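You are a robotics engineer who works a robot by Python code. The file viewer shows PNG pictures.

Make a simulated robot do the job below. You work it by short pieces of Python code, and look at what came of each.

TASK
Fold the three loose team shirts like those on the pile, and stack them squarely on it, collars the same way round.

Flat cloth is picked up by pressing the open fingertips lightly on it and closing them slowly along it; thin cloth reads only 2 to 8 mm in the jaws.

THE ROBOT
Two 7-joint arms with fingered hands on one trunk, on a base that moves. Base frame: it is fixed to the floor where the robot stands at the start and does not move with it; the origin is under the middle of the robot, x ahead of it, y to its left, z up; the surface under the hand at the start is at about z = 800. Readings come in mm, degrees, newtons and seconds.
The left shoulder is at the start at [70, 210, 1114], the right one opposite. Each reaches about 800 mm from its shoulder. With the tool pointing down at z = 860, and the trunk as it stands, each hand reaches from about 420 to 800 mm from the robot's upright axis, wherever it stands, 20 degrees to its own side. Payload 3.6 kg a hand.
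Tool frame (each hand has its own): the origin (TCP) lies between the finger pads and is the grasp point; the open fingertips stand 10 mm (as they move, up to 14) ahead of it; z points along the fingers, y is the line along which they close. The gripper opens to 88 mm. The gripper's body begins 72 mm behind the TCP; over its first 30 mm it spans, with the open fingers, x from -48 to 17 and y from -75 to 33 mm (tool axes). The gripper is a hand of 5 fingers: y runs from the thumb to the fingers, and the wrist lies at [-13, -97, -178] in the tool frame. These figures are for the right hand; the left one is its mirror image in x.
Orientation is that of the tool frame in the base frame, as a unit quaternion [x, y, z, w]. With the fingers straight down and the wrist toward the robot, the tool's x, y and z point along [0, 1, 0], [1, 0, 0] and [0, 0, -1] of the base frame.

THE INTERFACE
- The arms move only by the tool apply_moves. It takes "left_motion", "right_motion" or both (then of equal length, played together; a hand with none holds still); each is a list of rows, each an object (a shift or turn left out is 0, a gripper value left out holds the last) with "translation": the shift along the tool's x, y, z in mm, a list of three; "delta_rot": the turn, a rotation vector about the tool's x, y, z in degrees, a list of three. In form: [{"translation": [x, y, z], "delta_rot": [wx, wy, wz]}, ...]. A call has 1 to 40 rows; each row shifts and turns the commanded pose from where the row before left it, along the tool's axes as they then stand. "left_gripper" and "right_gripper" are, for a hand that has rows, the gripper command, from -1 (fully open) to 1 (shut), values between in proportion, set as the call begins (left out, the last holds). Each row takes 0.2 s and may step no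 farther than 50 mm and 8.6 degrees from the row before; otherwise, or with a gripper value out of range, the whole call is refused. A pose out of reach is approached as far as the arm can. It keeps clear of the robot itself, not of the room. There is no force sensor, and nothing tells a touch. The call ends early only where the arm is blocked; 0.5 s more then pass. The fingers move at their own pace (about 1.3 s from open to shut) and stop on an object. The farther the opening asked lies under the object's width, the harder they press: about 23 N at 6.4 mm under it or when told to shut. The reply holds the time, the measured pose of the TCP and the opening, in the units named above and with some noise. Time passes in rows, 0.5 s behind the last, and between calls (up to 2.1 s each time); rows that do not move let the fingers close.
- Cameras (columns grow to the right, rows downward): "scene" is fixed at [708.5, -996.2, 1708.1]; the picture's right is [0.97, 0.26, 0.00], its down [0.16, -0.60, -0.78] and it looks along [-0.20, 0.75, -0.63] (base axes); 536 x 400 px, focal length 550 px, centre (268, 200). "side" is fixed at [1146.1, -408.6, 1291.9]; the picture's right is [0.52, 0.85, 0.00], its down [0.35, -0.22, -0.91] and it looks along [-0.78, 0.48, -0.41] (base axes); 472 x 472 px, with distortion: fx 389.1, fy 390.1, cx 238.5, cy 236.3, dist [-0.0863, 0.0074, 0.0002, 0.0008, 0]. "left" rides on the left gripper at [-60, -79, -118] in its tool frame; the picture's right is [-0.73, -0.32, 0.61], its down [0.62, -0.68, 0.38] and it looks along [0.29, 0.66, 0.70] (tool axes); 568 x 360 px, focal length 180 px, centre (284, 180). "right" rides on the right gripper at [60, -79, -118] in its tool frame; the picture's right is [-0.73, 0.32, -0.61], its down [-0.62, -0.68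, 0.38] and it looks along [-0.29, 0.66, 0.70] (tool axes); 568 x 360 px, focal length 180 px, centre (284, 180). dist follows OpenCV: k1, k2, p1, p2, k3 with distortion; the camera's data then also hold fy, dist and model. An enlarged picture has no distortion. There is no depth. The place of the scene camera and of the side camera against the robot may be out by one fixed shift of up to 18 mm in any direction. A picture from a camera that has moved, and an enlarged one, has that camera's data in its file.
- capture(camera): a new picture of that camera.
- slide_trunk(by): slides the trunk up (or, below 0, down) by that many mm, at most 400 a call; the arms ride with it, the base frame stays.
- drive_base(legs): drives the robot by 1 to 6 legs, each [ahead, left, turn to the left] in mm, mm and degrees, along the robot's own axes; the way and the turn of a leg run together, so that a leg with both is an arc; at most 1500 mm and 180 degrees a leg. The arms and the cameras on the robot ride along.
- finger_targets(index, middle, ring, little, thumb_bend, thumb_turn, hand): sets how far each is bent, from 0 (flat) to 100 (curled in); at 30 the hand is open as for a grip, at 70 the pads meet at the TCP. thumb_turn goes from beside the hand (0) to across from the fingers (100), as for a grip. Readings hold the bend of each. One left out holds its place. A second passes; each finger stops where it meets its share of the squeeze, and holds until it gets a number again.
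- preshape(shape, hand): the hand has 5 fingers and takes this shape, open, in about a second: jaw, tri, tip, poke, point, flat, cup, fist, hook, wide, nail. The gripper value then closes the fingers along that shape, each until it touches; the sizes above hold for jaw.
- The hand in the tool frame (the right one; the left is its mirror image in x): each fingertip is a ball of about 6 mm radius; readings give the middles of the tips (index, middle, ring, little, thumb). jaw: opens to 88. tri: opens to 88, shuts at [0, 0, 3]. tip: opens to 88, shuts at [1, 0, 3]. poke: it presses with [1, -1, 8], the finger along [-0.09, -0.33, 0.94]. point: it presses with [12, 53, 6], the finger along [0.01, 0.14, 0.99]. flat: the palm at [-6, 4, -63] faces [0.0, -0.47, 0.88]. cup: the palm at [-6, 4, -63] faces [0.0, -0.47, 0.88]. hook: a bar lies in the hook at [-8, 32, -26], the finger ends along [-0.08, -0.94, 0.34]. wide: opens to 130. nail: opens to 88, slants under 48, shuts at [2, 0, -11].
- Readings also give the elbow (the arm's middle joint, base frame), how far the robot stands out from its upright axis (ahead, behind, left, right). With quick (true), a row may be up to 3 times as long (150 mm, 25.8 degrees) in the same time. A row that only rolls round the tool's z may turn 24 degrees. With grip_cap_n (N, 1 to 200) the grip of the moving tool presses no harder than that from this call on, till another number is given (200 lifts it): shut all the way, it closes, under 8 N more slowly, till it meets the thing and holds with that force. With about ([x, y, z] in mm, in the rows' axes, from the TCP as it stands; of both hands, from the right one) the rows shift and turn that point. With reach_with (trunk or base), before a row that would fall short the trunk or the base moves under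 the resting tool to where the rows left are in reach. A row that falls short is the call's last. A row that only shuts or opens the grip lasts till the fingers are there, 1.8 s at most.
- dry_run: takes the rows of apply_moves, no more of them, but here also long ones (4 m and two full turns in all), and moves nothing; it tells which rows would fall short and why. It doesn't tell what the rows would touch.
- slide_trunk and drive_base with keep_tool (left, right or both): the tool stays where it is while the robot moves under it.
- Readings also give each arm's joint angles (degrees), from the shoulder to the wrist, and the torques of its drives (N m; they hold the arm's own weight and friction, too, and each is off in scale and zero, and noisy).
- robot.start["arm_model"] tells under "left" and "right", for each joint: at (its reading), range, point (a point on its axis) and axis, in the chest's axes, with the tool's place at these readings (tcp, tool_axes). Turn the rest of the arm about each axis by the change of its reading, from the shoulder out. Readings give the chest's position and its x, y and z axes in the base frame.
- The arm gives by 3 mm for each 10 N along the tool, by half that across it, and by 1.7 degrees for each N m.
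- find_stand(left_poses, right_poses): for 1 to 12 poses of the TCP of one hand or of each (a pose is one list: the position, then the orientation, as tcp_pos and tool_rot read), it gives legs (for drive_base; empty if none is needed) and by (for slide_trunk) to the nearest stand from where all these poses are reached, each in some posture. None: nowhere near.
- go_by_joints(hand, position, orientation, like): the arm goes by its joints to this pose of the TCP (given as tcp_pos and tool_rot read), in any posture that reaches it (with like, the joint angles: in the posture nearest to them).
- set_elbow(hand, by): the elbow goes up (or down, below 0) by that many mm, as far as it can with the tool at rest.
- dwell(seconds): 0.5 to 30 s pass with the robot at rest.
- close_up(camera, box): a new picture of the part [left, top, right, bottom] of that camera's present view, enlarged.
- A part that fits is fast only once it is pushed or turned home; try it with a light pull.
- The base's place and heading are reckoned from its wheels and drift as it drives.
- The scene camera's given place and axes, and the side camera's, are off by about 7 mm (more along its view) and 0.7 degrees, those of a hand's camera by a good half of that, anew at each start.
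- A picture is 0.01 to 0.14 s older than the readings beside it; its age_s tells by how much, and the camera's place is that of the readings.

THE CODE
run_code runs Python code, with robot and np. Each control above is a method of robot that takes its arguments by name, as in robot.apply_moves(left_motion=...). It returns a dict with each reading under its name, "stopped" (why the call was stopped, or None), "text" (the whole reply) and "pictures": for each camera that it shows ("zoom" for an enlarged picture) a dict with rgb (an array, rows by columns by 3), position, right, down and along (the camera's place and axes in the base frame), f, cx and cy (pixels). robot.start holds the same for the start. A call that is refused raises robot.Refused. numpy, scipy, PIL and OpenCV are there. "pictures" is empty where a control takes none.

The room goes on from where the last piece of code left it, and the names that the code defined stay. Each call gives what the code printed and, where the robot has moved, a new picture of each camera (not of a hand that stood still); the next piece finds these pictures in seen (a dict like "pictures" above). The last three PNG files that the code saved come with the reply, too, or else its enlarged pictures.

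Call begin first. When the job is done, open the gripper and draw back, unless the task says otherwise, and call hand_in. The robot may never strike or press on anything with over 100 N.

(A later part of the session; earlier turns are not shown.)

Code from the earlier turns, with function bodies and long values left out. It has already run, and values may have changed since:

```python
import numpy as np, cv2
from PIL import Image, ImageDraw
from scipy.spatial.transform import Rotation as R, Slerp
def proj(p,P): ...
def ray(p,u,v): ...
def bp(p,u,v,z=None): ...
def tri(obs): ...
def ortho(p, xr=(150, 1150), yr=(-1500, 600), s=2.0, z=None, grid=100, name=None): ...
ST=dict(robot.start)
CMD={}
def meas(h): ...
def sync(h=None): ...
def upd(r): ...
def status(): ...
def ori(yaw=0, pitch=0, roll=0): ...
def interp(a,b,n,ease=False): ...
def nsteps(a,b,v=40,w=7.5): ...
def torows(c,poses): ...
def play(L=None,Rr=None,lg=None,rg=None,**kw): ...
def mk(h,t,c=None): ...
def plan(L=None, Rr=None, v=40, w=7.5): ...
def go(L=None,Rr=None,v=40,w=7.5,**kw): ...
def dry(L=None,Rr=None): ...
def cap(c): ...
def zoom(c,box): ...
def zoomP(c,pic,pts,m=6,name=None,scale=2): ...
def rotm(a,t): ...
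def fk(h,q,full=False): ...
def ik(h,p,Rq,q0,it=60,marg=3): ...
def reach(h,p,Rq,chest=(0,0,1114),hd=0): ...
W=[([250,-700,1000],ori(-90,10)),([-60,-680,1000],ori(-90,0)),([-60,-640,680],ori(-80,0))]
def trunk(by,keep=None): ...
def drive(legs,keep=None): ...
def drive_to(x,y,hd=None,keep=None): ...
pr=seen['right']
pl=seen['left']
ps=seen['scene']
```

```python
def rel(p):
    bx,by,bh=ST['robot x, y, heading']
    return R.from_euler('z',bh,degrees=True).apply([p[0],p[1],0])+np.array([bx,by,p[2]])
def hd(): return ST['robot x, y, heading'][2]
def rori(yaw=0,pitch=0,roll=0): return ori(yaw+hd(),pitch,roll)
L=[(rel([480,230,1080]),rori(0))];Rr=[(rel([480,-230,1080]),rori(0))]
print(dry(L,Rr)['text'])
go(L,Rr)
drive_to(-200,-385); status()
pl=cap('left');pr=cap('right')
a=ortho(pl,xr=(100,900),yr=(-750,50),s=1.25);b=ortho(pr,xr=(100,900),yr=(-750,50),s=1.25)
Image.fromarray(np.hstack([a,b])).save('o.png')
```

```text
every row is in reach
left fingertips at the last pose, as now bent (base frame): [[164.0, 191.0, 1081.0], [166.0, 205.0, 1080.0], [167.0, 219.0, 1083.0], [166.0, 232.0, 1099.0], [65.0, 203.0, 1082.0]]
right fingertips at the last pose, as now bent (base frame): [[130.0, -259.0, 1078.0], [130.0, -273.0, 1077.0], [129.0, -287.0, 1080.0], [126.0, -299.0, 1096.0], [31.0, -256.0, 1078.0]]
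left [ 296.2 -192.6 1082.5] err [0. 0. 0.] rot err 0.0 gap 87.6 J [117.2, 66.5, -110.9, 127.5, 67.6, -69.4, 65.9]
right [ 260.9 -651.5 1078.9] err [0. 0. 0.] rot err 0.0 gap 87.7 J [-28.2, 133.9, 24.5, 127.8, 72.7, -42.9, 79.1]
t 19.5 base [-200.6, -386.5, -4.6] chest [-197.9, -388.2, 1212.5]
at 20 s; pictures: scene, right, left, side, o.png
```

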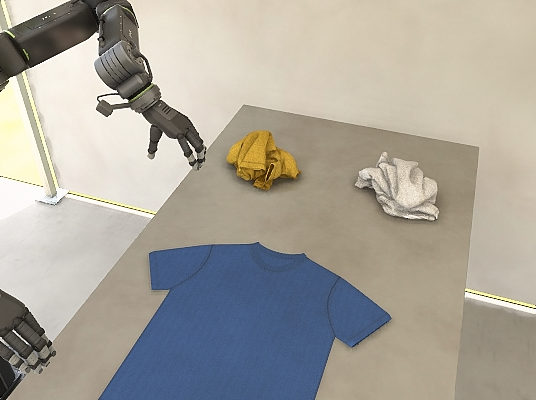

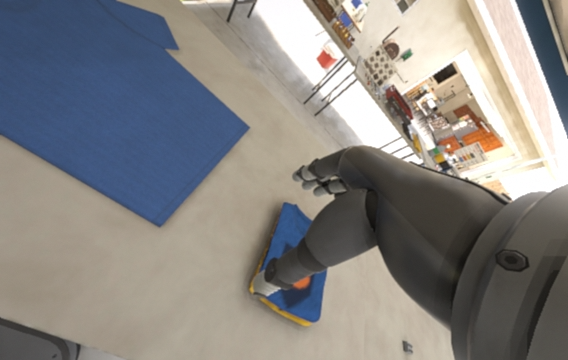

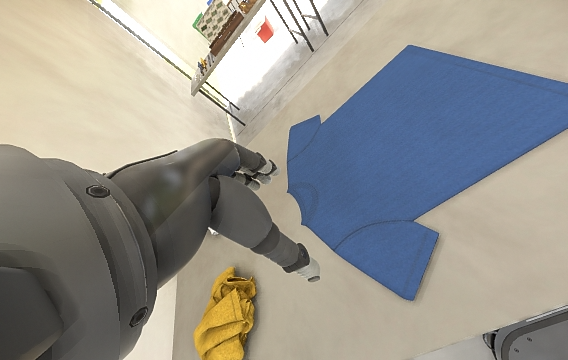

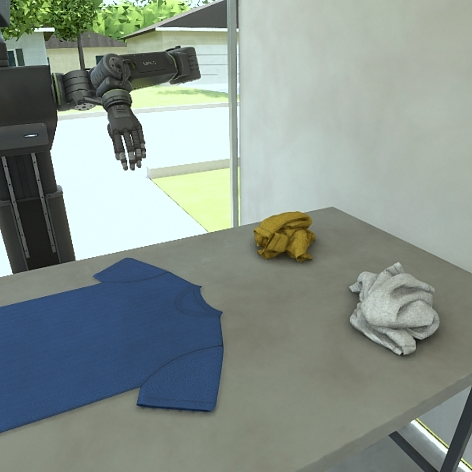

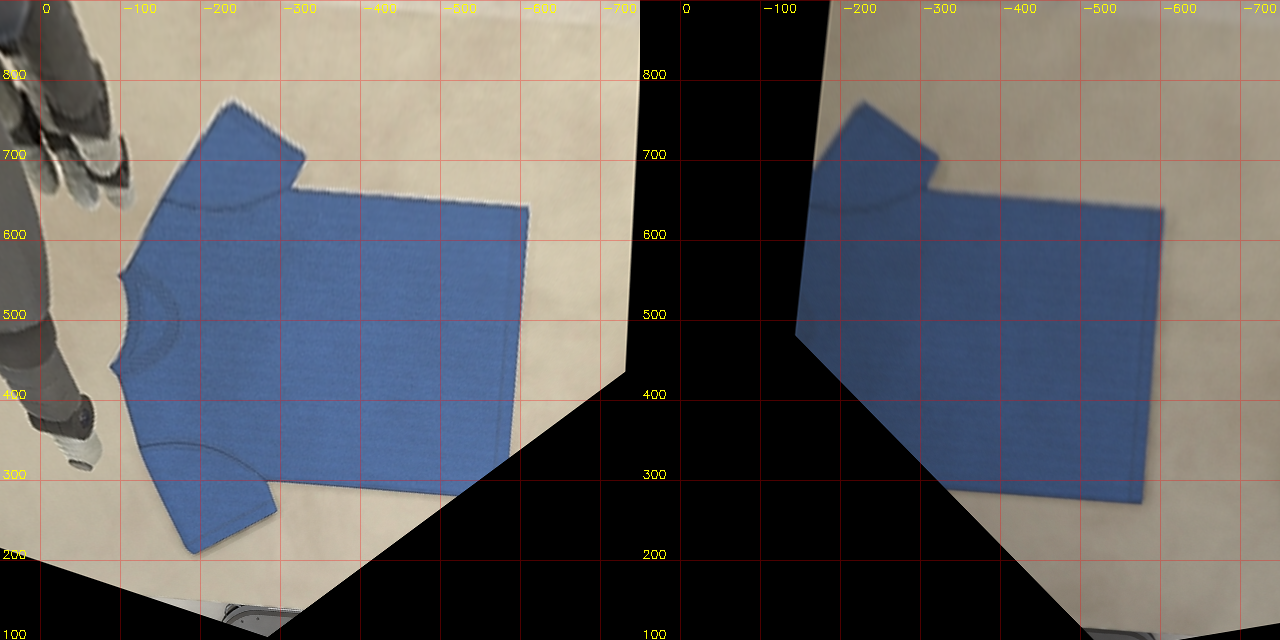

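```python
def hold(n=1,lg=None,rg=None,**kw):
    return play([CMD['left']]*n if lg is not None else None,[CMD['right']]*n if rg is not None else None,lg=lg,rg=rg,**kw)
for g in [-0.5,-0.2,0.1,0.3,0.5,0.7,0.85,1.0,0.0]:
    hold(2,rg=g); print(g,ST['right_finger_gap'],ST['right_fingertips'],ST['right_bend'],ST['time_s'])
```

```text
-0.5 65.4 [[5.1, 38.6, 2.2], [-8.8, 38.9, 2.1], [-22.9, 40.1, -0.9], [-35.5, 41.0, -12.2], [-0.4, -40.2, 3.4]] [40.0, 40.0, 40.0, 40.0, 40.0, 99.0] 21.8
-0.2 52.6 [[5.5, 31.6, 2.8], [-8.5, 32.7, 2.5], [-22.7, 32.8, -0.2], [-35.6, 34.2, -9.8], [0.0, -33.0, 3.3]] [47.0, 46.0, 46.0, 46.0, 46.0, 100.0] 22.7
0.1 40.1 [[5.3, 24.8, 3.0], [-8.9, 25.7, 2.2], [-22.8, 25.6, -0.1], [-35.4, 27.7, -10.6], [-0.4, -26.8, 1.9]] [53.0, 52.0, 52.0, 52.0, 51.0, 100.0] 23.9
0.3 30.8 [[4.5, 22.7, 4.0], [-8.7, 21.2, 2.4], [-22.8, 22.3, 0.2], [-36.4, 23.4, -10.1], [0.5, -22.6, 1.4]] [55.0, 56.0, 56.0, 56.0, 56.0, 100.0] 25.1
0.5 21.0 [[5.3, 15.7, 2.3], [-9.0, 16.7, 3.0], [-22.6, 19.2, 0.4], [-35.3, 18.9, -10.4], [-0.4, -17.0, 1.9]] [61.0, 61.0, 60.0, 60.0, 61.0, 100.0] 26.2
0.7 13.3 [[5.4, 13.0, 3.3], [-9.1, 12.1, 4.3], [-23.7, 13.0, -0.4], [-35.5, 15.3, -10.4], [0.5, -12.4, 2.5]] [64.0, 64.0, 64.0, 64.0, 64.0, 100.0] 27.4
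0.85 4.0 [[4.5, 9.2, 2.4], [-9.5, 8.5, 3.1], [-22.5, 10.6, -0.6], [-35.4, 12.1, -10.0], [0.0, -9.6, 3.0]] [67.0, 67.0, 67.0, 67.0, 69.0, 100.0] 28.7
1.0 0.0 [[3.0, 2.2, 3.3], [-9.7, 2.1, 3.0], [-23.1, 2.8, 1.3], [-35.7, 3.1, -10.7], [-3.0, -2.2, 2.7]] [70.0, 71.0, 71.0, 71.0, 70.0, 100.0] 29.7
0.0 42.8 [[4.3, 27.2, 4.3], [-9.4, 27.9, 2.8], [-22.9, 28.2, 0.0], [-35.6, 30.8, -10.1], [0.5, -29.1, 2.2]] [50.0, 50.0, 50.0, 50.0, 51.0, 100.0] 31.2
at 31 s; pictures: scene, right, side
```

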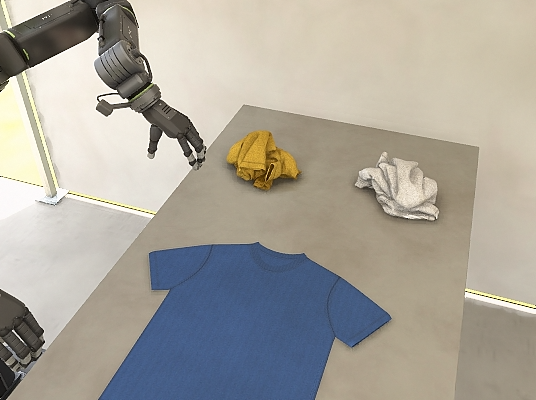

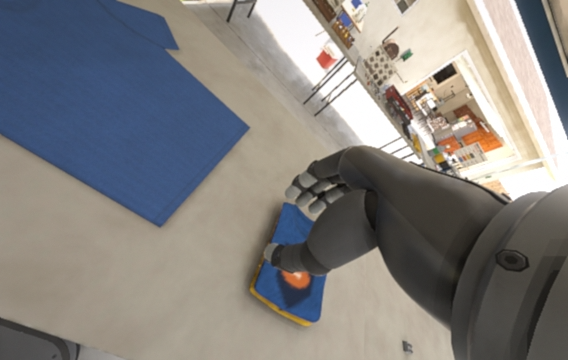

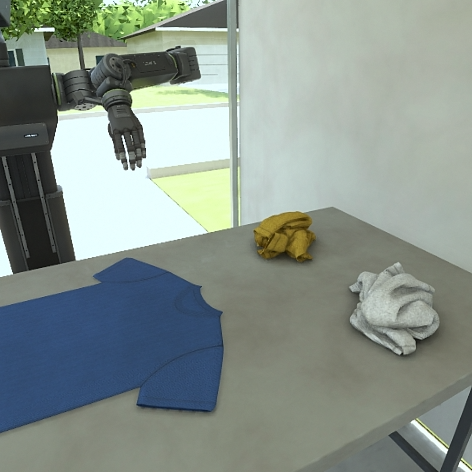

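```python
go(Rr=[([340,-670,900],rori(0)),([340,-670,826],None)],v=30)
for z in range(822,802,-2):
    go(Rr=[[340,-670,z]])
    print(z,ST['right_tcp_pos'],np.round(ST['right_tcp_pos'][2]-z,1),ST['right_joint torques'][:4],[t[2] for t in ST['right_fingertips']])
    if ST['right_tcp_pos'][2]-z>3.0: break
go(Rr=[[340,-670,900]]); status()
```

```text
822 [338.7, -670.7, 886.9] 64.9 [10.31, 0.85, 4.76, -0.69] [4.3, 2.8, 0.0, -10.1, 2.2]
left [ 297.6 -192.2 1082.7] err [1.4 0.4 0.2] rot err 0.1 gap 87.6 J [117.2, 66.5, -110.9, 127.5, 67.5, -69.3, 65.9]
right [ 339.  -671.5  963.3] err [-1.  -1.5 63.3] rot err 0.1 gap 43.3 J [-56.2, 139.6, 28.8, 107.9, 54.5, -33.3, 88.6]
t 34.7 base [-200.7, -386.5, -4.6] chest [-196.6, -387.3, 1213.9]
at 35 s; pictures: scene, right, side
```

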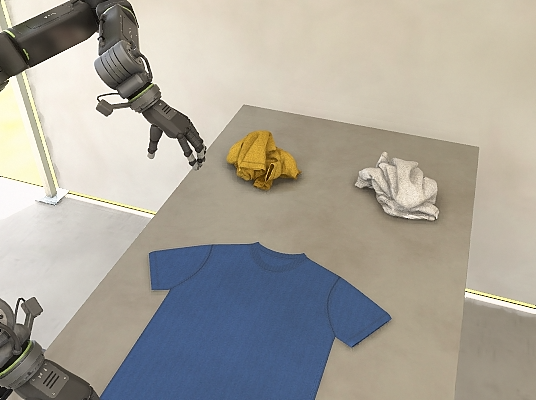

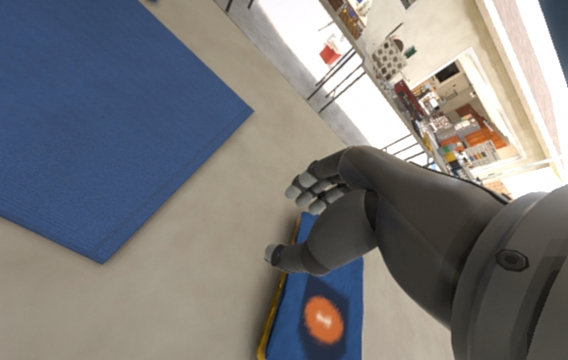

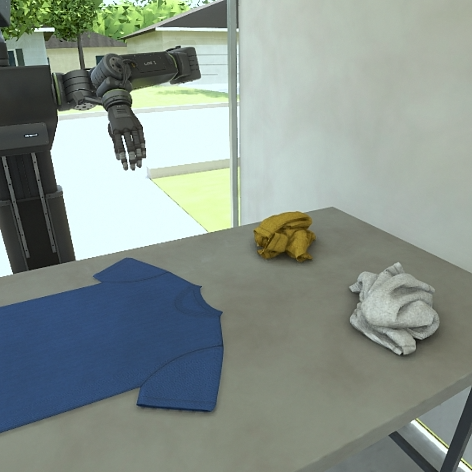

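```python
print(ST['text'][:300]); print([k for k in ST])
sync()
print(dry(Rr=[[340,-670,820]])['text'])
ch=np.array(ST['chest position'])
for p in [[480,-230,1080],[540,-240,812],[720,-200,812],[380,-180,812]]:
  for s in [[20,50,-50,100,70,-50,60],[60,60,-80,100,70,-60,60],[10,20,-30,90,20,-50,100]]:
    q,e=ik('right',np.array(p)-[0,0,1213],ori(0),s); print(p,q.round(),round(e,1),fk('right',q,True)[2][3].round())
```

```text
time_s: 34.7
left_tcp_pos: [297.6, -192.2, 1082.7]
left_tool_rot: [0.734, 0.679, -0.001, -0.001]
left_finger_gap: 87.6
left_shape: jaw
left_bend: [30.0, 30.0, 30.0, 30.0, 30.0, 97.0]
left_fingertips: [[-4.8, 48.8, 1.7], [8.8, 50.0, 2.3], [22.8, 50.2, 0.5], [36.5, 48.8, -16.5], [-0.1, -49.7, 0.4]]
le
['stopped', 'text', 'time_s', 'left_tcp_pos', 'left_tool_rot', 'left_finger_gap', 'left_shape', 'left_bend', 'left_fingertips', 'left_joint angles', 'left_joint torques', 'left_elbow', 'right_tcp_pos', 'right_tool_rot', 'right_finger_gap', 'right_shape', 'right_bend', 'right_fingertips', 'right_joint angles', 'right_joint torques', 'right_elbow', 'trunk travel left (down, up)', 'robot x, y, heading', 'stands out', 'chest position', 'chest axes', 'pictures', 'arm_model', "right joints allow a turn about the tool's z of", 'taken', "left joints allow a turn about the tool's z of", 'right hand out of reach, approached as far as the arm can']
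right hand would fall short: row 1 (row 1: joint 1, 2 at its end (1 is at the shoulder); short by 64.0 mm and 0.0 degrees; another posture of the arm reaches the last pose; with reach_with the robot looks for a place from which the rows are in reach)
right fingertips at the last pose, as now bent (base frame): [[367.0, -667.0, 818.0], [367.0, -681.0, 819.0], [366.0, -695.0, 822.0], [367.0, -708.0, 832.0], [311.0, -667.0, 820.0]]
[480, -230, 1080] [ 92.  67. -83. 127.  64. -78.  62.] 0.2 [ 215. -480.   10.]
[480, -230, 1080] [ 92.  67. -83. 127.  64. -78.  62.] 0.2 [ 215. -480.    9.]
[480, -230, 1080] [ 92.  67. -83. 127.  64. -78.  62.] 0.2 [ 215. -480.   10.]
[540, -240, 812] [ 36.  48. -58.  97.  28. -57.  51.] 0.4 [ 211. -422. -170.]
[540, -240, 812] [ 56.  53. -85.  97.  30. -50.  66.] 0.1 [ 242. -436. -115.]
[540, -240, 812] [ 31.  46. -50.  97.  26. -59.  47.] 0.0 [ 202. -414. -187.]
[720, -200, 812] [ 63.   9. -59.  21.  47. -37.  15.] 0.4 [ 347. -233. -126.]
[720, -200, 812] [ 66.  10. -79.  20.  64. -34.  18.] 0.3 [ 350. -235. -118.]
[720, -200, 812] [ 62.   8. -54.  20.  43. -38.  13.] 0.3 [ 347. -231. -127.]
[380, -180, 812] [ 19.  55. -62. 129.   6. -72.  72.] 0.1 [ 144. -447. -180.]
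[380, -180, 812] [ 46.  59. -92. 129.   7. -70.  89.] 0.0 [ 199. -456. -129.]
[380, -180, 812] [ 10.  51. -50. 129.   5. -73.  65.] 0.1 [ 121. -435. -202.]
at 35 s; pictures: scene, side
```

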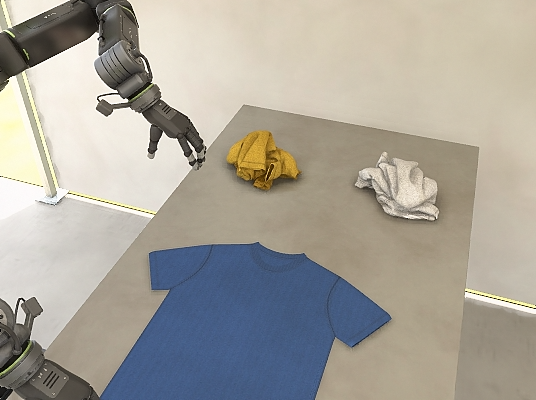

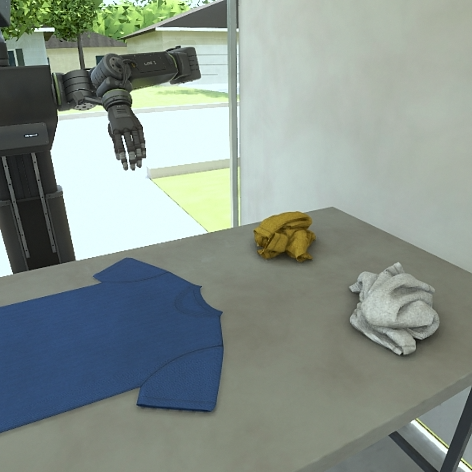

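```python
STD=set(robot.start.keys())
def odd(r):
    return {k:v for k,v in r.items() if k not in STD and 'joints allow' not in k and k!='taken'}
def play(L=None,Rr=None,lg=None,rg=None,tol=15,**kw):
    n=len(L) if L is not None else len(Rr)
    r=None
    for i in range(0,n,40):
        a=dict(kw)
        if L is not None:
            a['left_motion']=torows(CMD['left'],L[i:i+40])
            if lg is not None:a['left_gripper']=lg
        if Rr is not None:
            a['right_motion']=torows(CMD['right'],Rr[i:i+40])
            if rg is not None:a['right_gripper']=rg
        r=upd(robot.apply_moves(**a))
        if L is not None: CMD['left']=L[i:i+40][-1]
        if Rr is not None: CMD['right']=Rr[i:i+40][-1]
        o=odd(r)
        if o: print('NOTE',o)
        err=max(np.linalg.norm(meas(h)[0]-CMD[h][0]) for h in CMD)
        if r['stopped'] or any('reach' in k for k in o) or err>tol:
            print('STOPPED:',r['stopped'],'err',err); status(); sync(); raise RuntimeError('short or stopped')
    return r
def joints(h,p,q,like=None):
    r=upd(robot.go_by_joints(hand=h,position=[float(x) for x in p],orientation=[float(x) for x in q.as_quat()],**({'like':[float(x) for x in like]} if like is not None else {})))
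    if r['stopped'] or odd(r): print(r['stopped'],odd(r))
    CMD[h]=(np.array(p,float),q)
    if np.linalg.norm(meas(h)[0]-CMD[h][0])>8: sync(h); print('did not get there')
    return r
go(Rr=[rel([500,-230,1040])])
joints('right',rel([500,-230,1030]),rori(0),[80,60,-80,125,55,-72,62])
go(L=[rel([500,230,1030])]); status(); print(ST['taken'], ST["right joints allow a turn about the tool's z of"])
```

```text
left [ 316.3 -197.8 1031.5] err [ 0.2 -0.4  1.5] rot err 0.1 gap 87.6 J [109.5, 63.3, -113.0, 123.9, 59.3, -63.9, 69.5]
right [ 278.6 -655.9 1029.7] err [-0.6  0.1 -0.3] rot err 0.2 gap 43.3 J [76.8, 64.6, -75.5, 124.4, 54.6, -76.4, 61.4]
t 40.9 base [-200.7, -386.6, -4.6] chest [-198.5, -388.3, 1211.7]
 [60.0, -20.0]
at 41 s; pictures: scene, right, left, side
```

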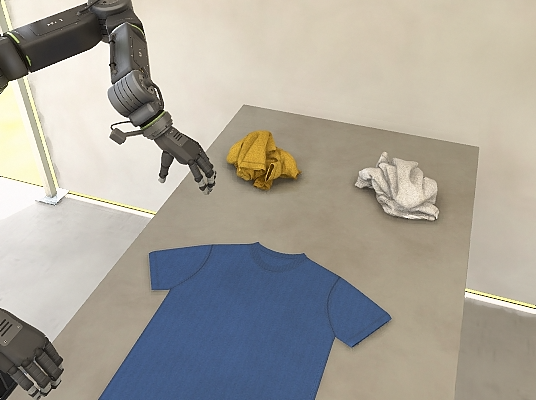

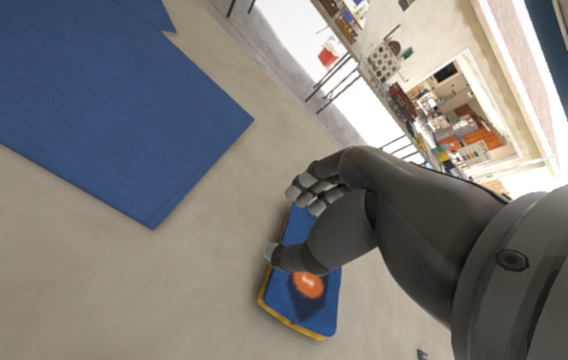

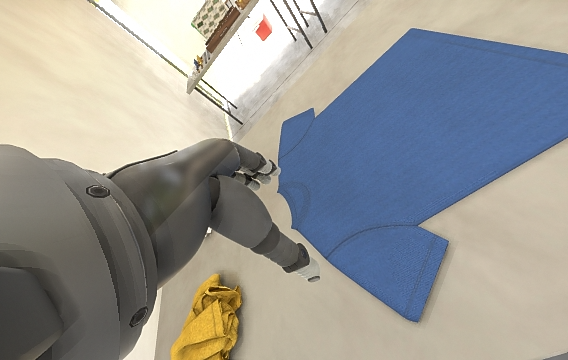

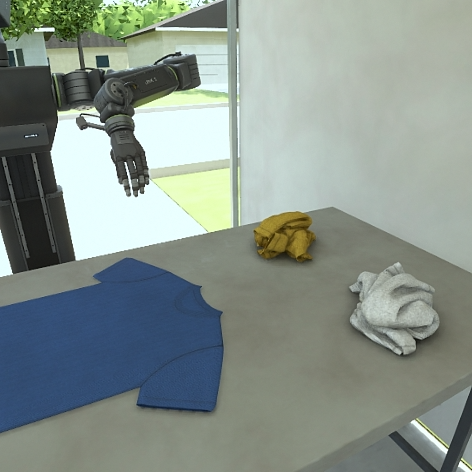

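```python
def probe(h,x,y,z0=822,z1=800,st=2):
    k='L' if h=='left' else 'Rr'
    for z in np.arange(z0,z1,-st):
        go(**{k:[[x,y,z]]})
        e=ST[h+'_tcp_pos'][2]-z
        print(z,ST[h+'_tcp_pos'],np.round(e,1),ST[h+'_joint torques'][:4],[t[2] for t in ST[h+'_fingertips']])
        if e>2.5: break
go([[340,-10,950],[340,-10,826]],[[340,-670,950],[340,-670,826]],v=30,lg=0,rg=0)
probe('right',340,-670); go(Rr=[[340,-670,830]])
probe('left',340,-10)
go([[340,-10,950]],[[340,-670,950]]); status()
```

```text
822 [337.8, -671.5, 822.5] 0.5 [8.98, 3.38, 6.39, 2.44] [4.3, 2.8, 0.0, -10.1, 2.2]
820 [338.9, -671.1, 821.3] 1.3 [8.43, 2.59, 6.26, 2.38] [4.3, 2.8, 0.0, -10.1, 2.2]
818 [339.4, -670.6, 817.5] -0.5 [8.62, 2.56, 6.18, 1.98] [4.3, 2.8, 0.0, -10.1, 2.2]
816 [338.7, -669.8, 815.8] -0.2 [8.53, 2.44, 6.53, 2.25] [4.3, 2.8, 0.0, -10.1, 2.2]
814 [339.4, -669.5, 813.6] -0.4 [8.72, 2.56, 6.14, 1.88] [4.3, 2.8, 0.0, -10.1, 2.2]
812 [339.1, -670.0, 812.6] 0.6 [8.59, 2.46, 6.62, 2.18] [4.3, 2.8, 0.0, -10.1, 2.2]
810 [340.0, -669.7, 810.7] 0.7 [8.48, 2.83, 6.16, 2.06] [4.3, 2.8, 0.0, -10.1, 2.2]
808 [340.1, -669.7, 810.3] 2.3 [6.12, 1.92, 4.58, 1.74] [4.3, 2.8, 0.0, -10.1, 2.2]
806 [338.9, -669.2, 808.9] 2.9 [6.06, 2.17, 3.86, 1.32] [2.8, 3.2, 0.0, -10.1, 2.2]
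822 [338.7, -11.2, 821.8] -0.2 [8.41, 0.74, 6.04, -0.77] [2.8, 3.4, -0.3, -10.8, 1.6]
820 [338.7, -9.3, 819.8] -0.2 [8.22, 0.37, 5.33, -1.82] [2.8, 3.4, -0.3, -10.8, 1.6]
818 [338.2, -10.8, 819.2] 1.2 [8.11, 0.35, 5.9, -1.18] [2.8, 3.4, -0.3, -10.8, 1.6]
816 [337.8, -11.0, 817.6] 1.6 [8.13, 0.39, 5.76, -1.23] [2.8, 3.4, -0.3, -10.8, 1.6]
814 [338.2, -10.6, 815.8] 1.8 [8.5, 1.35, 5.8, -1.08] [2.8, 3.4, -0.3, -10.8, 1.6]
812 [338.6, -10.5, 812.7] 0.7 [8.26, 0.78, 5.83, -1.47] [2.8, 3.4, -0.3, -10.8, 1.6]
810 [338.0, -9.6, 811.1] 1.1 [8.3, 0.25, 5.94, -1.75] [2.8, 3.4, -0.3, -10.8, 1.6]
808 [339.5, -10.8, 810.4] 2.4 [7.52, 1.16, 5.26, -1.68] [2.8, 3.4, -0.3, -10.8, 1.6]
806 [339.5, -11.0, 810.2] 4.2 [6.65, 0.26, 3.43, -1.13] [2.8, 3.4, -0.3, -10.8, 1.6]
left [340.8 -10.6 948.8] err [ 0.8 -0.6 -1.2] rot err 0.1 gap 44.3 J [99.8, 81.6, -116.6, 104.2, 66.2, -40.4, 34.6]
right [ 340.7 -669.9  948.3] err [ 0.7  0.1 -1.7] rot err 0.1 gap 43.6 J [69.9, 57.3, -80.0, 107.0, 46.9, -63.8, 57.5]
t 57.3 base [-200.7, -386.6, -4.6] chest [-197.6, -386.5, 1213.5]
at 57 s; pictures: scene, right, left, side
```

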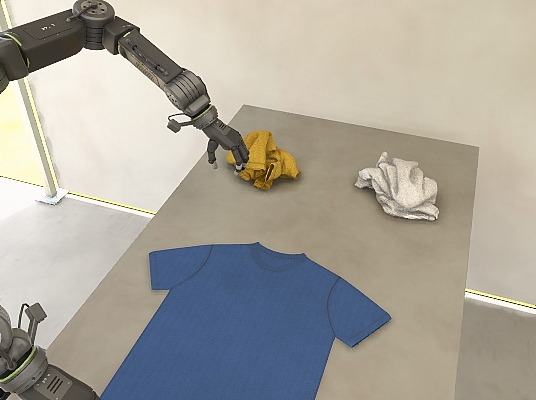

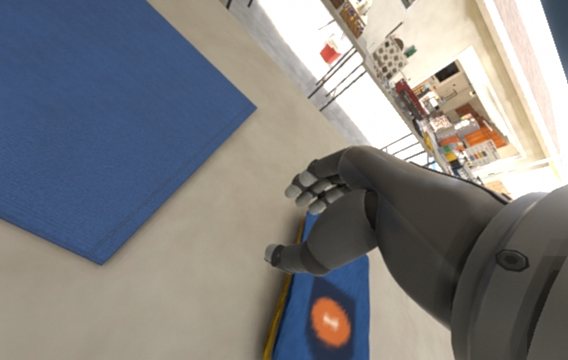

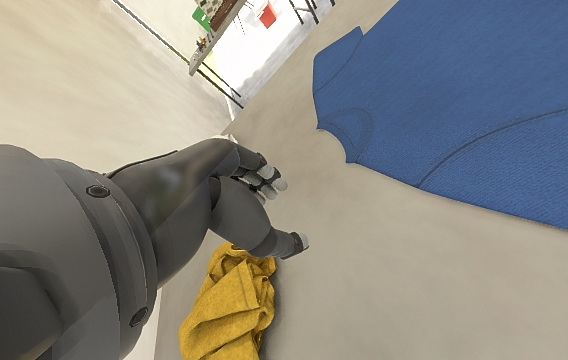

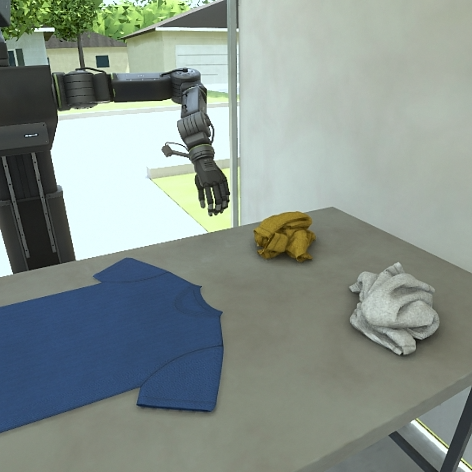

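```python
class Frame:
    def __init__(s,o,ang):
        s.o=np.array(o,float); a=np.radians(ang); s.ang=ang
        s.u=np.array([np.cos(a),np.sin(a)]); s.v=np.array([np.sin(a),-np.cos(a)])
    def p(s,u,v,z): return np.r_[s.o+u*s.u+v*s.v,z]
    def uv(s,P): d=np.array(P[:2])-s.o; return np.array([d@s.u,d@s.v])
F=Frame((498,-94),-4.7)
GL=F.p(-244,152,808); GR=F.p(-176,484,808); q0=ori(-4.7)
up=lambda p,d: np.array(p,float)+[0,0,d]
print(dry([(up(GL,60),q0),(GL,q0),(F.p(-97,152,930),q0),(F.p(50,152,820),q0)],[(up(GR,60),q0),(GR,q0),(F.p(-97,484,880),q0),(F.p(-18,484,820),q0)])['text'])
go([(up(GL,100),q0),(up(GL,15),q0)],[(up(GR,100),q0),(up(GR,15),q0)],v=30,lg=0.3,rg=0.3); status()
def handzoom(h,r=60,name=None,dz=0):
    pic=cap(h); p=meas(h)[0]+[0,0,dz]
    c=proj(pic,p); z=zoom(h,[max(0,c[0]-r*1.2),max(0,c[1]-r*0.76),min(568,c[0]+r*1.2),min(360,c[1]+r*0.76)])
    return z
def both(r=60,name='hz.png',dz=0):
    a=handzoom('left',r,dz=dz);b=handzoom('right',r,dz=dz)
    Image.fromarray(np.hstack([a['rgb'],b['rgb']])).save(name); return a,b
both()
```

```text
every row is in reach
left fingertips at the last pose, as now bent (base frame): [[561.0, -258.0, 818.0], [563.0, -244.0, 818.0], [564.0, -230.0, 821.0], [567.0, -218.0, 831.0], [505.0, -248.0, 818.0]]
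right fingertips at the last pose, as now bent (base frame): [[469.0, -572.0, 817.0], [468.0, -586.0, 816.0], [466.0, -600.0, 820.0], [467.0, -613.0, 830.0], [411.0, -573.0, 818.0]]
left [ 241.6 -226.3  822.3] err [-0.8 -0.8 -0.7] rot err 0.3 gap 31.1 J [76.2, 55.2, -119.8, 123.6, 15.1, -61.4, 99.2]
right [ 283.7 -562.   822.8] err [ 0.8 -0.  -0.2] rot err 0.3 gap 30.5 J [56.1, 43.6, -88.8, 109.1, 21.5, -67.4, 80.4]
t 60.1 base [-200.6, -386.6, -4.6] chest [-197.1, -386.8, 1213.3]
at 60 s; pictures: scene, right, left, side, hz.png
```

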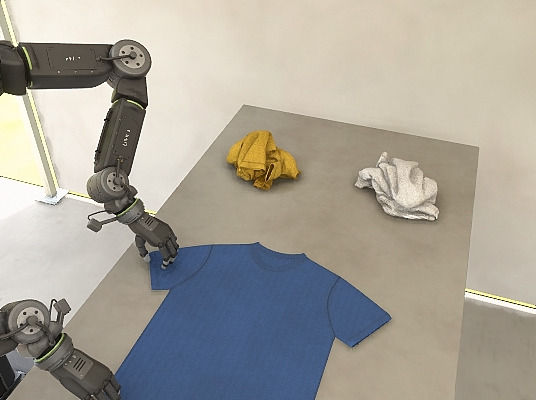

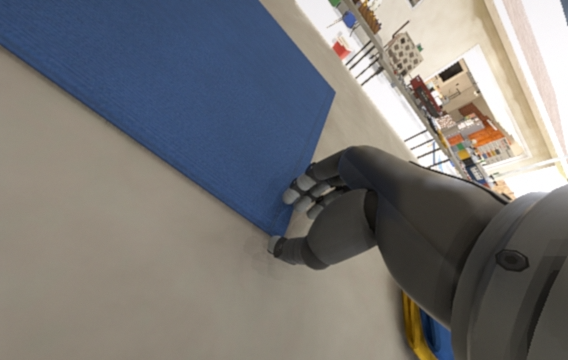

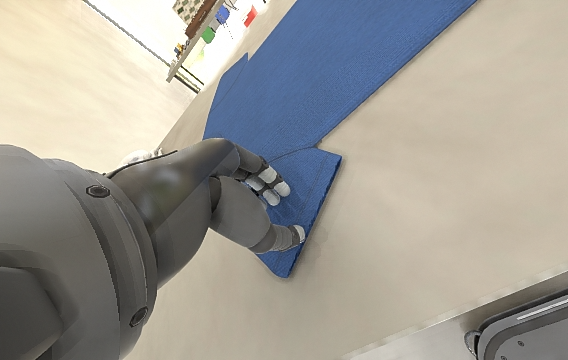

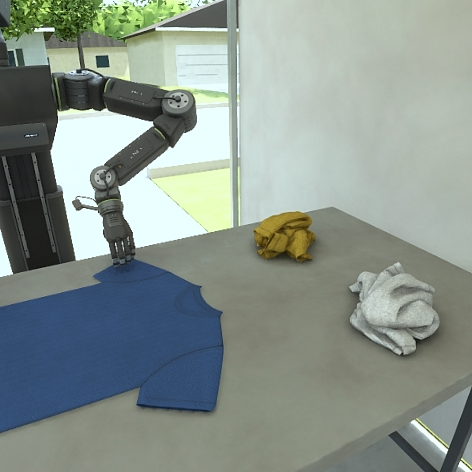

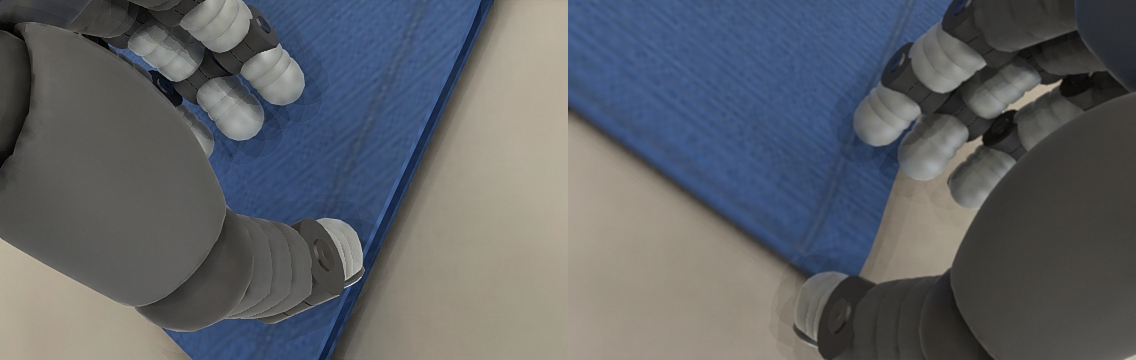

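```python
def tips(h):
    p,q=meas(h); return p+q.apply(np.array(ST[h+'_fingertips'],float))
def local(h,half=90,z=803,s=0.35,c=None):
    pic=cap(h); p=meas(h)[0] if c is None else np.array(c)
    pts=np.array([[p[0]+a*half,p[1]+b*half,z] for a in(-1,1) for b in(-1,1)])
    zz=zoomP(h,pic,pts,m=2)
    xr=(p[0]-half,p[0]+half);yr=(p[1]-half,p[1]+half)
    im=ortho(zz,xr,yr,s=s,z=z,grid=20)
    for t in tips(h):
        cv2.circle(im,(int((yr[1]-t[1])/s),int((xr[1]-t[0])/s)),int(6/s),(0,255,0),1)
    return im
def local2(name='loc.png',**k):
    a=local('left',**k);b=local('right',**k); n=min(a.shape[0],b.shape[0])
    Image.fromarray(np.hstack([a[:n],b[:n]])).save(name)
local2()
```

```text
at 60 s; pictures: loc.png
```

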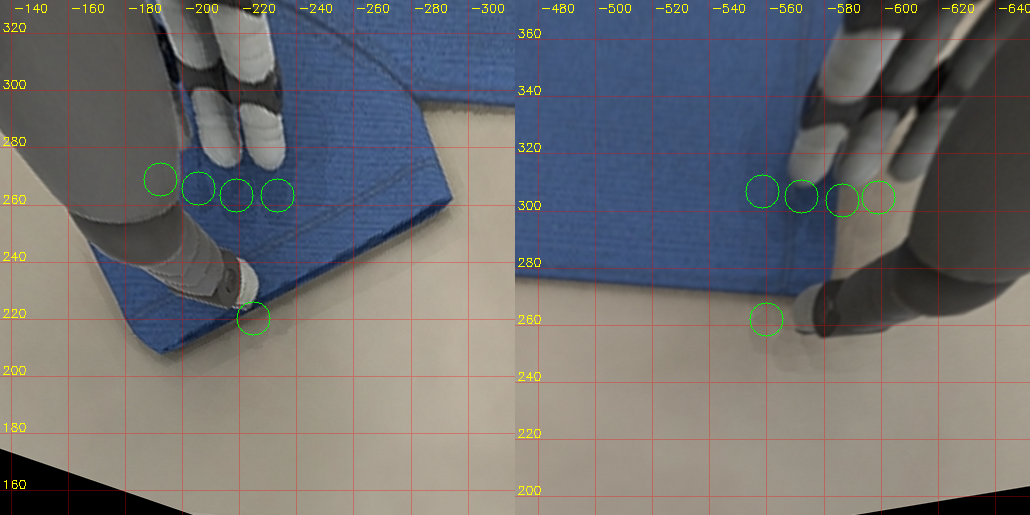

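```python
def pinch(hands,g0=0.3,shift=None,steps=5):
    # close in steps; shift: dict hand-> vector moved through while closing
    st={h:CMD[h] for h in hands}
    for i in range(1,steps+1):
        g=g0+(1-g0)*i/steps
        P={h:[(st[h][0]+(np.array(shift[h]) if shift else 0)*i/steps,st[h][1])] for h in hands}
        play(P.get('left'),P.get('right'),lg=g if 'left' in hands else None,rg=g if 'right' in hands else None)
    hold(2,lg=1 if 'left' in hands else None,rg=1 if 'right' in hands else None)
    print({h:ST[h+'_finger_gap'] for h in hands})
GL=F.p(-250,153,808); GR=F.p(-177,481,808)
go([up(GL,10),GL],[up(GR,10),GR],v=10); status()
uu=np.r_[F.u,0]
pinch(['left','right'],0.3,{'left':uu*10,'right':uu*10}); status()
a1,b1=both(50,'h1.png')
go([up(CMD['left'][0],30)+uu*5],[up(CMD['right'][0],25)+uu*5],v=8); status()
a2,b2=both(70,'h2.png')
```

```text
left [ 235.4 -227.4  811.8] err [-0.9 -1.4  3.8] rot err 0.3 gap 31.1 J [75.1, 54.4, -121.4, 123.0, 12.4, -61.4, 101.6]
right [ 283.  -558.5  810.2] err [0.8 0.4 2.2] rot err 0.5 gap 30.5 J [54.7, 42.6, -89.1, 107.5, 19.5, -66.4, 81.3]
t 61.1 base [-200.6, -386.6, -4.6] chest [-199.0, -386.5, 1213.0]
{'left': 0.4, 'right': 0.2}
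left [ 245.4 -227.2  810.8] err [-0.9 -0.4  2.8] rot err 0.3 gap 0.4 J [75.5, 53.8, -120.7, 121.0, 13.9, -60.0, 100.5]
right [ 292.7 -559.2  811.1] err [0.6 0.5 3.1] rot err 0.4 gap 0.2 J [56.4, 41.8, -90.0, 105.5, 21.1, -65.3, 80.7]
t 67.0 base [-200.6, -386.5, -4.6] chest [-198.7, -386.9, 1212.6]
left [ 248.2 -226.8  837.8] err [-3.1  0.4 -0.2] rot err 0.2 gap 0.2 J [78.8, 55.9, -119.3, 124.5, 18.4, -61.5, 97.3]
right [ 298.2 -560.6  831.8] err [ 1.1 -0.5 -1.2] rot err 0.1 gap 0.2 J [58.3, 42.7, -88.5, 107.6, 24.1, -67.4, 79.0]
t 68.4 base [-200.7, -386.6, -4.6] chest [-197.9, -388.4, 1211.3]
at 69 s; pictures: scene, right, left, side, h1.png, h2.png
```

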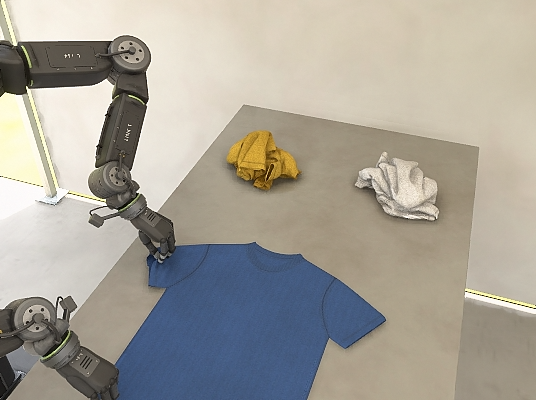

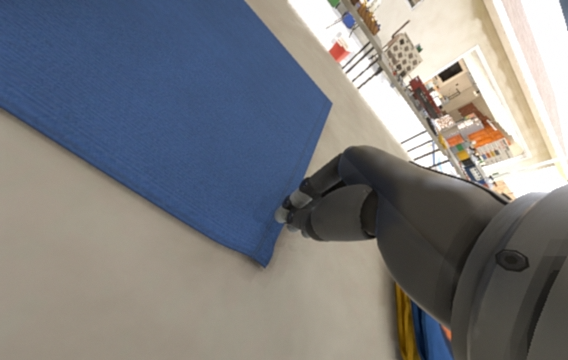

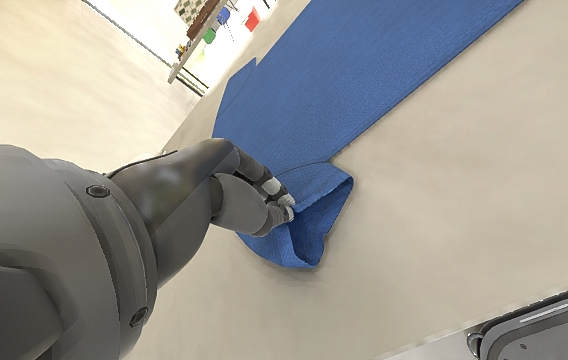

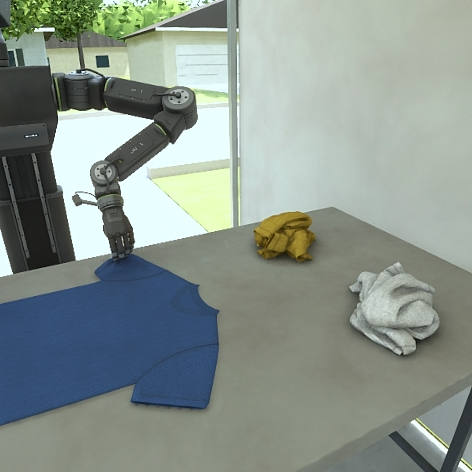

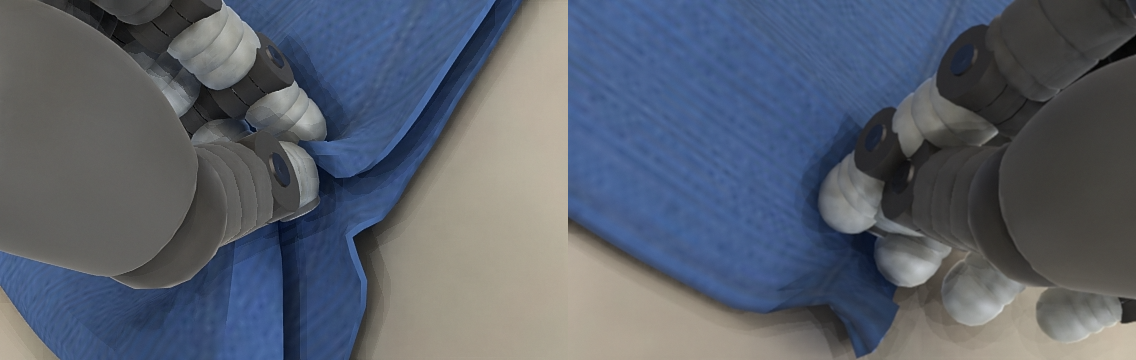

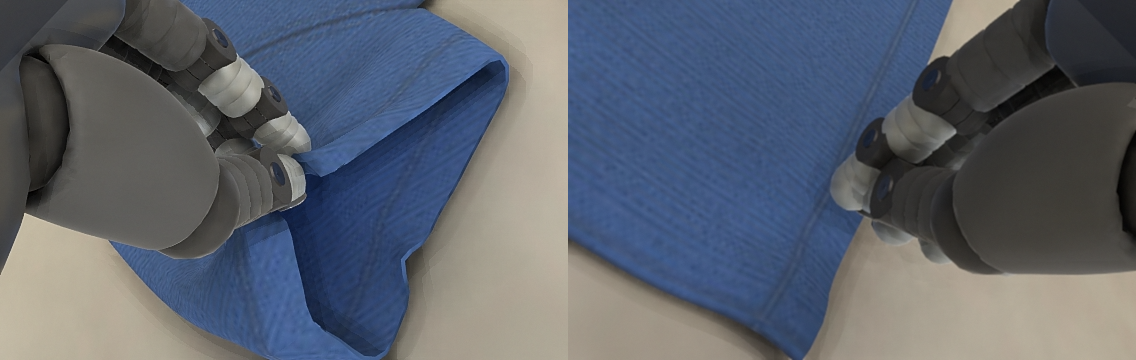

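```python
go(Rr=[F.p(-168,474,830)],rg=-0.1); hold(2,rg=-0.1)
Image.fromarray(local('right')).save('loc.png'); print(tips('right').round(1))
```

```text
[[ 323.2 -549.4  825.6]
 [ 321.4 -562.9  825.5]
 [ 320.1 -577.6  828.2]
 [ 321.1 -590.8  837.9]
 [ 262.4 -549.5  826.2]]
at 73 s; pictures: scene, right, side, loc.png
```

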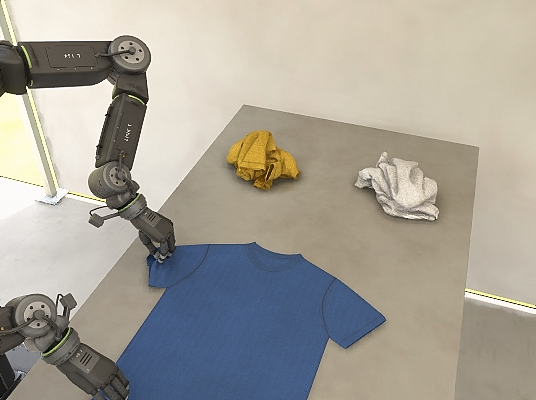

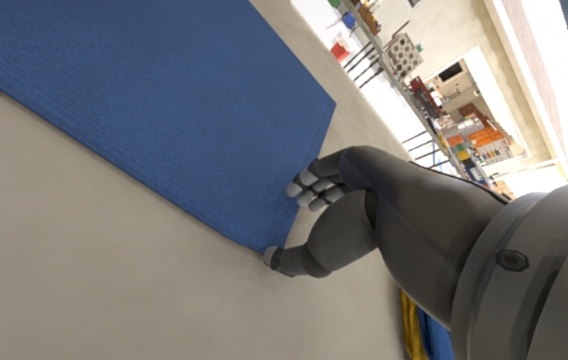

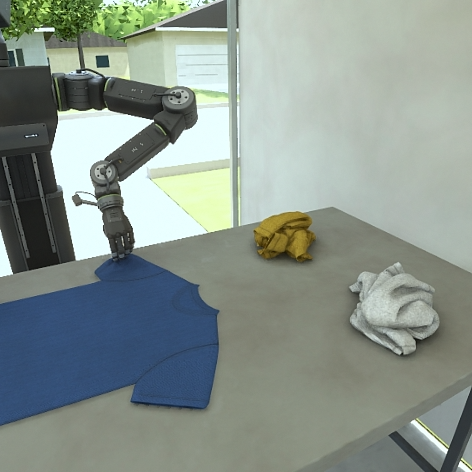

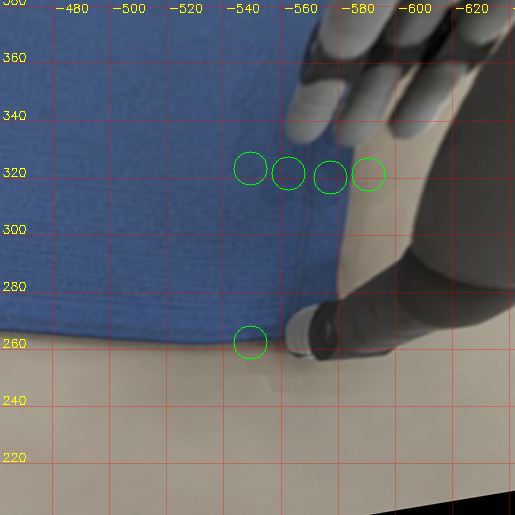

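```python
p=CMD['right'][0]+[9,-3,0]
go(Rr=[p,[p[0],p[1],808]],v=10); status()
pinch(['right'],-0.1,{'right':uu*25},steps=6); status()
a1=handzoom('right',50)
go(Rr=[up(CMD['right'][0],25)+uu*3],v=8); status()
a2=handzoom('right',70)
Image.fromarray(np.hstack([a1['rgb'],a2['rgb']])).save('h1.png')
```

```text
left [ 248.  -226.8  838.1] err [-3.3  0.4  0.1] rot err 0.2 gap 0.2 J [78.8, 55.9, -119.3, 124.5, 18.4, -61.5, 97.3]
right [ 299.1 -555.6  810.8] err [-1.6  0.   2.8] rot err 0.3 gap 47.7 J [55.9, 40.6, -88.7, 103.9, 21.4, -65.4, 79.6]
t 73.7 base [-200.6, -386.6, -4.6] chest [-198.4, -388.3, 1211.5]
{'right': 2.0}
left [ 248.  -226.6  838. ] err [-3.3  0.6  0. ] rot err 0.2 gap 0.2 J [78.8, 55.8, -119.3, 124.3, 18.4, -61.4, 97.3]
right [ 326.5 -556.   811.7] err [0.9 1.7 3.7] rot err 0.4 gap 2.0 J [58.0, 38.1, -89.0, 97.9, 24.2, -62.3, 77.4]
t 79.7 base [-200.6, -386.5, -4.6] chest [-199.6, -387.3, 1212.1]
left [ 248.3 -226.9  837.9] err [-3.   0.3 -0.1] rot err 0.2 gap 0.2 J [78.8, 55.8, -119.4, 124.4, 18.3, -61.5, 97.3]
right [ 330.2 -558.4  833.2] err [ 1.6 -0.5  0.2] rot err 0.2 gap 1.5 J [59.9, 39.2, -87.6, 100.2, 26.9, -64.6, 75.6]
t 81.0 base [-200.7, -386.6, -4.6] chest [-197.4, -387.6, 1213.1]
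at 81 s; pictures: scene, right, side, h1.png
```

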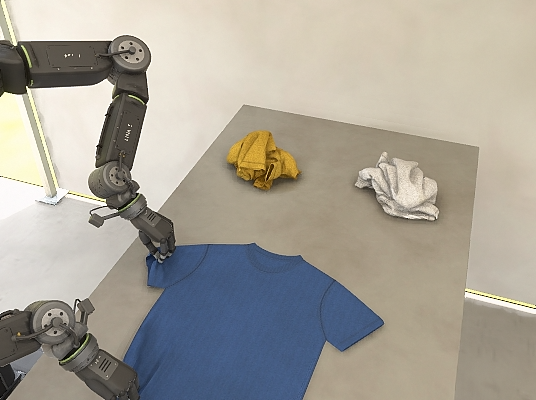

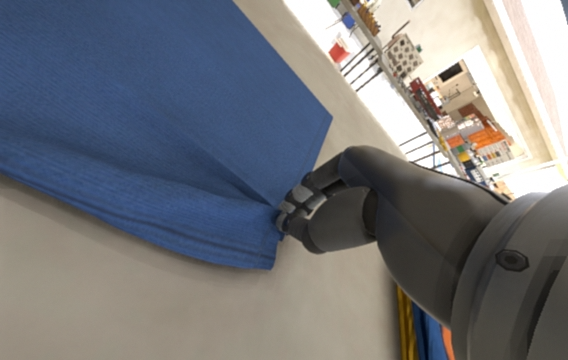

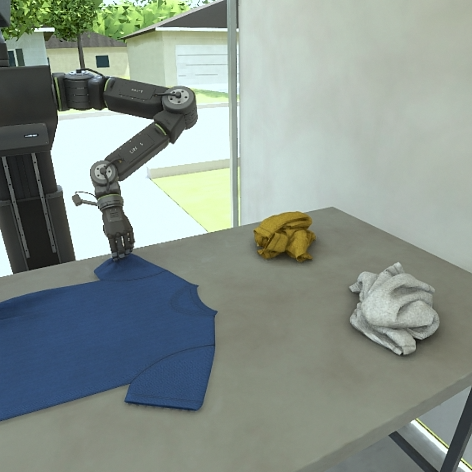

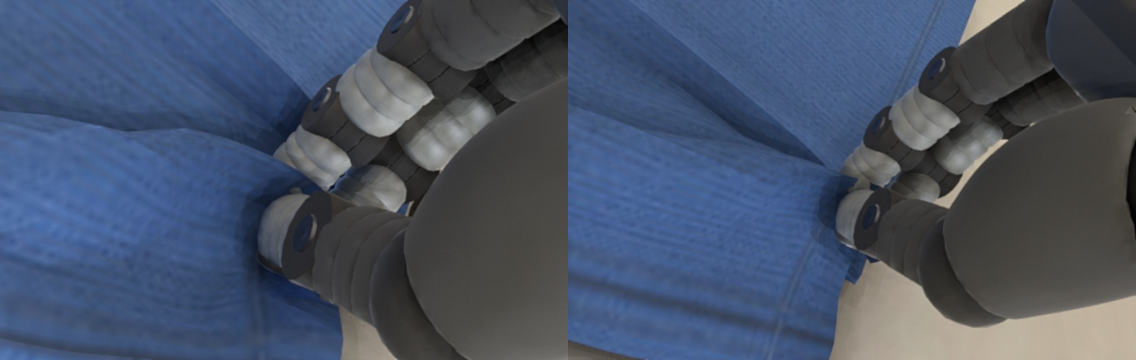

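```python
def views(xr=(100,900),yr=(-750,50),s=1.5,cams=('left','right','scene'),name='o.png',z=803):
    ims=[ortho(cal(c,cap(c)),xr,yr,s=s,z=z) for c in cams]
    Image.fromarray(np.hstack(ims)).save(name)
OFF={'scene':np.array([11,-17,0.]),'side':np.array([17,-12,0.])}
def cal(c,p):
    if c in OFF:
        p=dict(p); p['position']=p['position']+OFF[c]
    return p
print(F.uv(CMD['left'][0]),F.uv(CMD['right'][0]))
go([F.p(-215,153,890)],[F.p(-135,479,860)],v=10); status()
views()
z=zoom('scene',[100,220,400,400]); Image.fromarray(z['rgb']).save('z.png')
```

```text
[-235.  153.] [-130.78444799  476.25246558]
left [ 269.8 -229.4  889.2] err [-1.4 -0.5 -0.8] rot err 0.2 gap 0.2 J [87.4, 57.3, -117.8, 126.6, 29.0, -62.2, 91.4]
right [ 324.1 -559.5  860.4] err [-0.1  0.8  0.4] rot err 0.2 gap 1.5 J [62.4, 41.3, -87.2, 105.0, 29.5, -67.7, 75.5]
t 82.8 base [-200.7, -386.6, -4.6] chest [-197.4, -387.7, 1213.0]
at 83 s; pictures: scene, right, left, side, o.png, z.png
```

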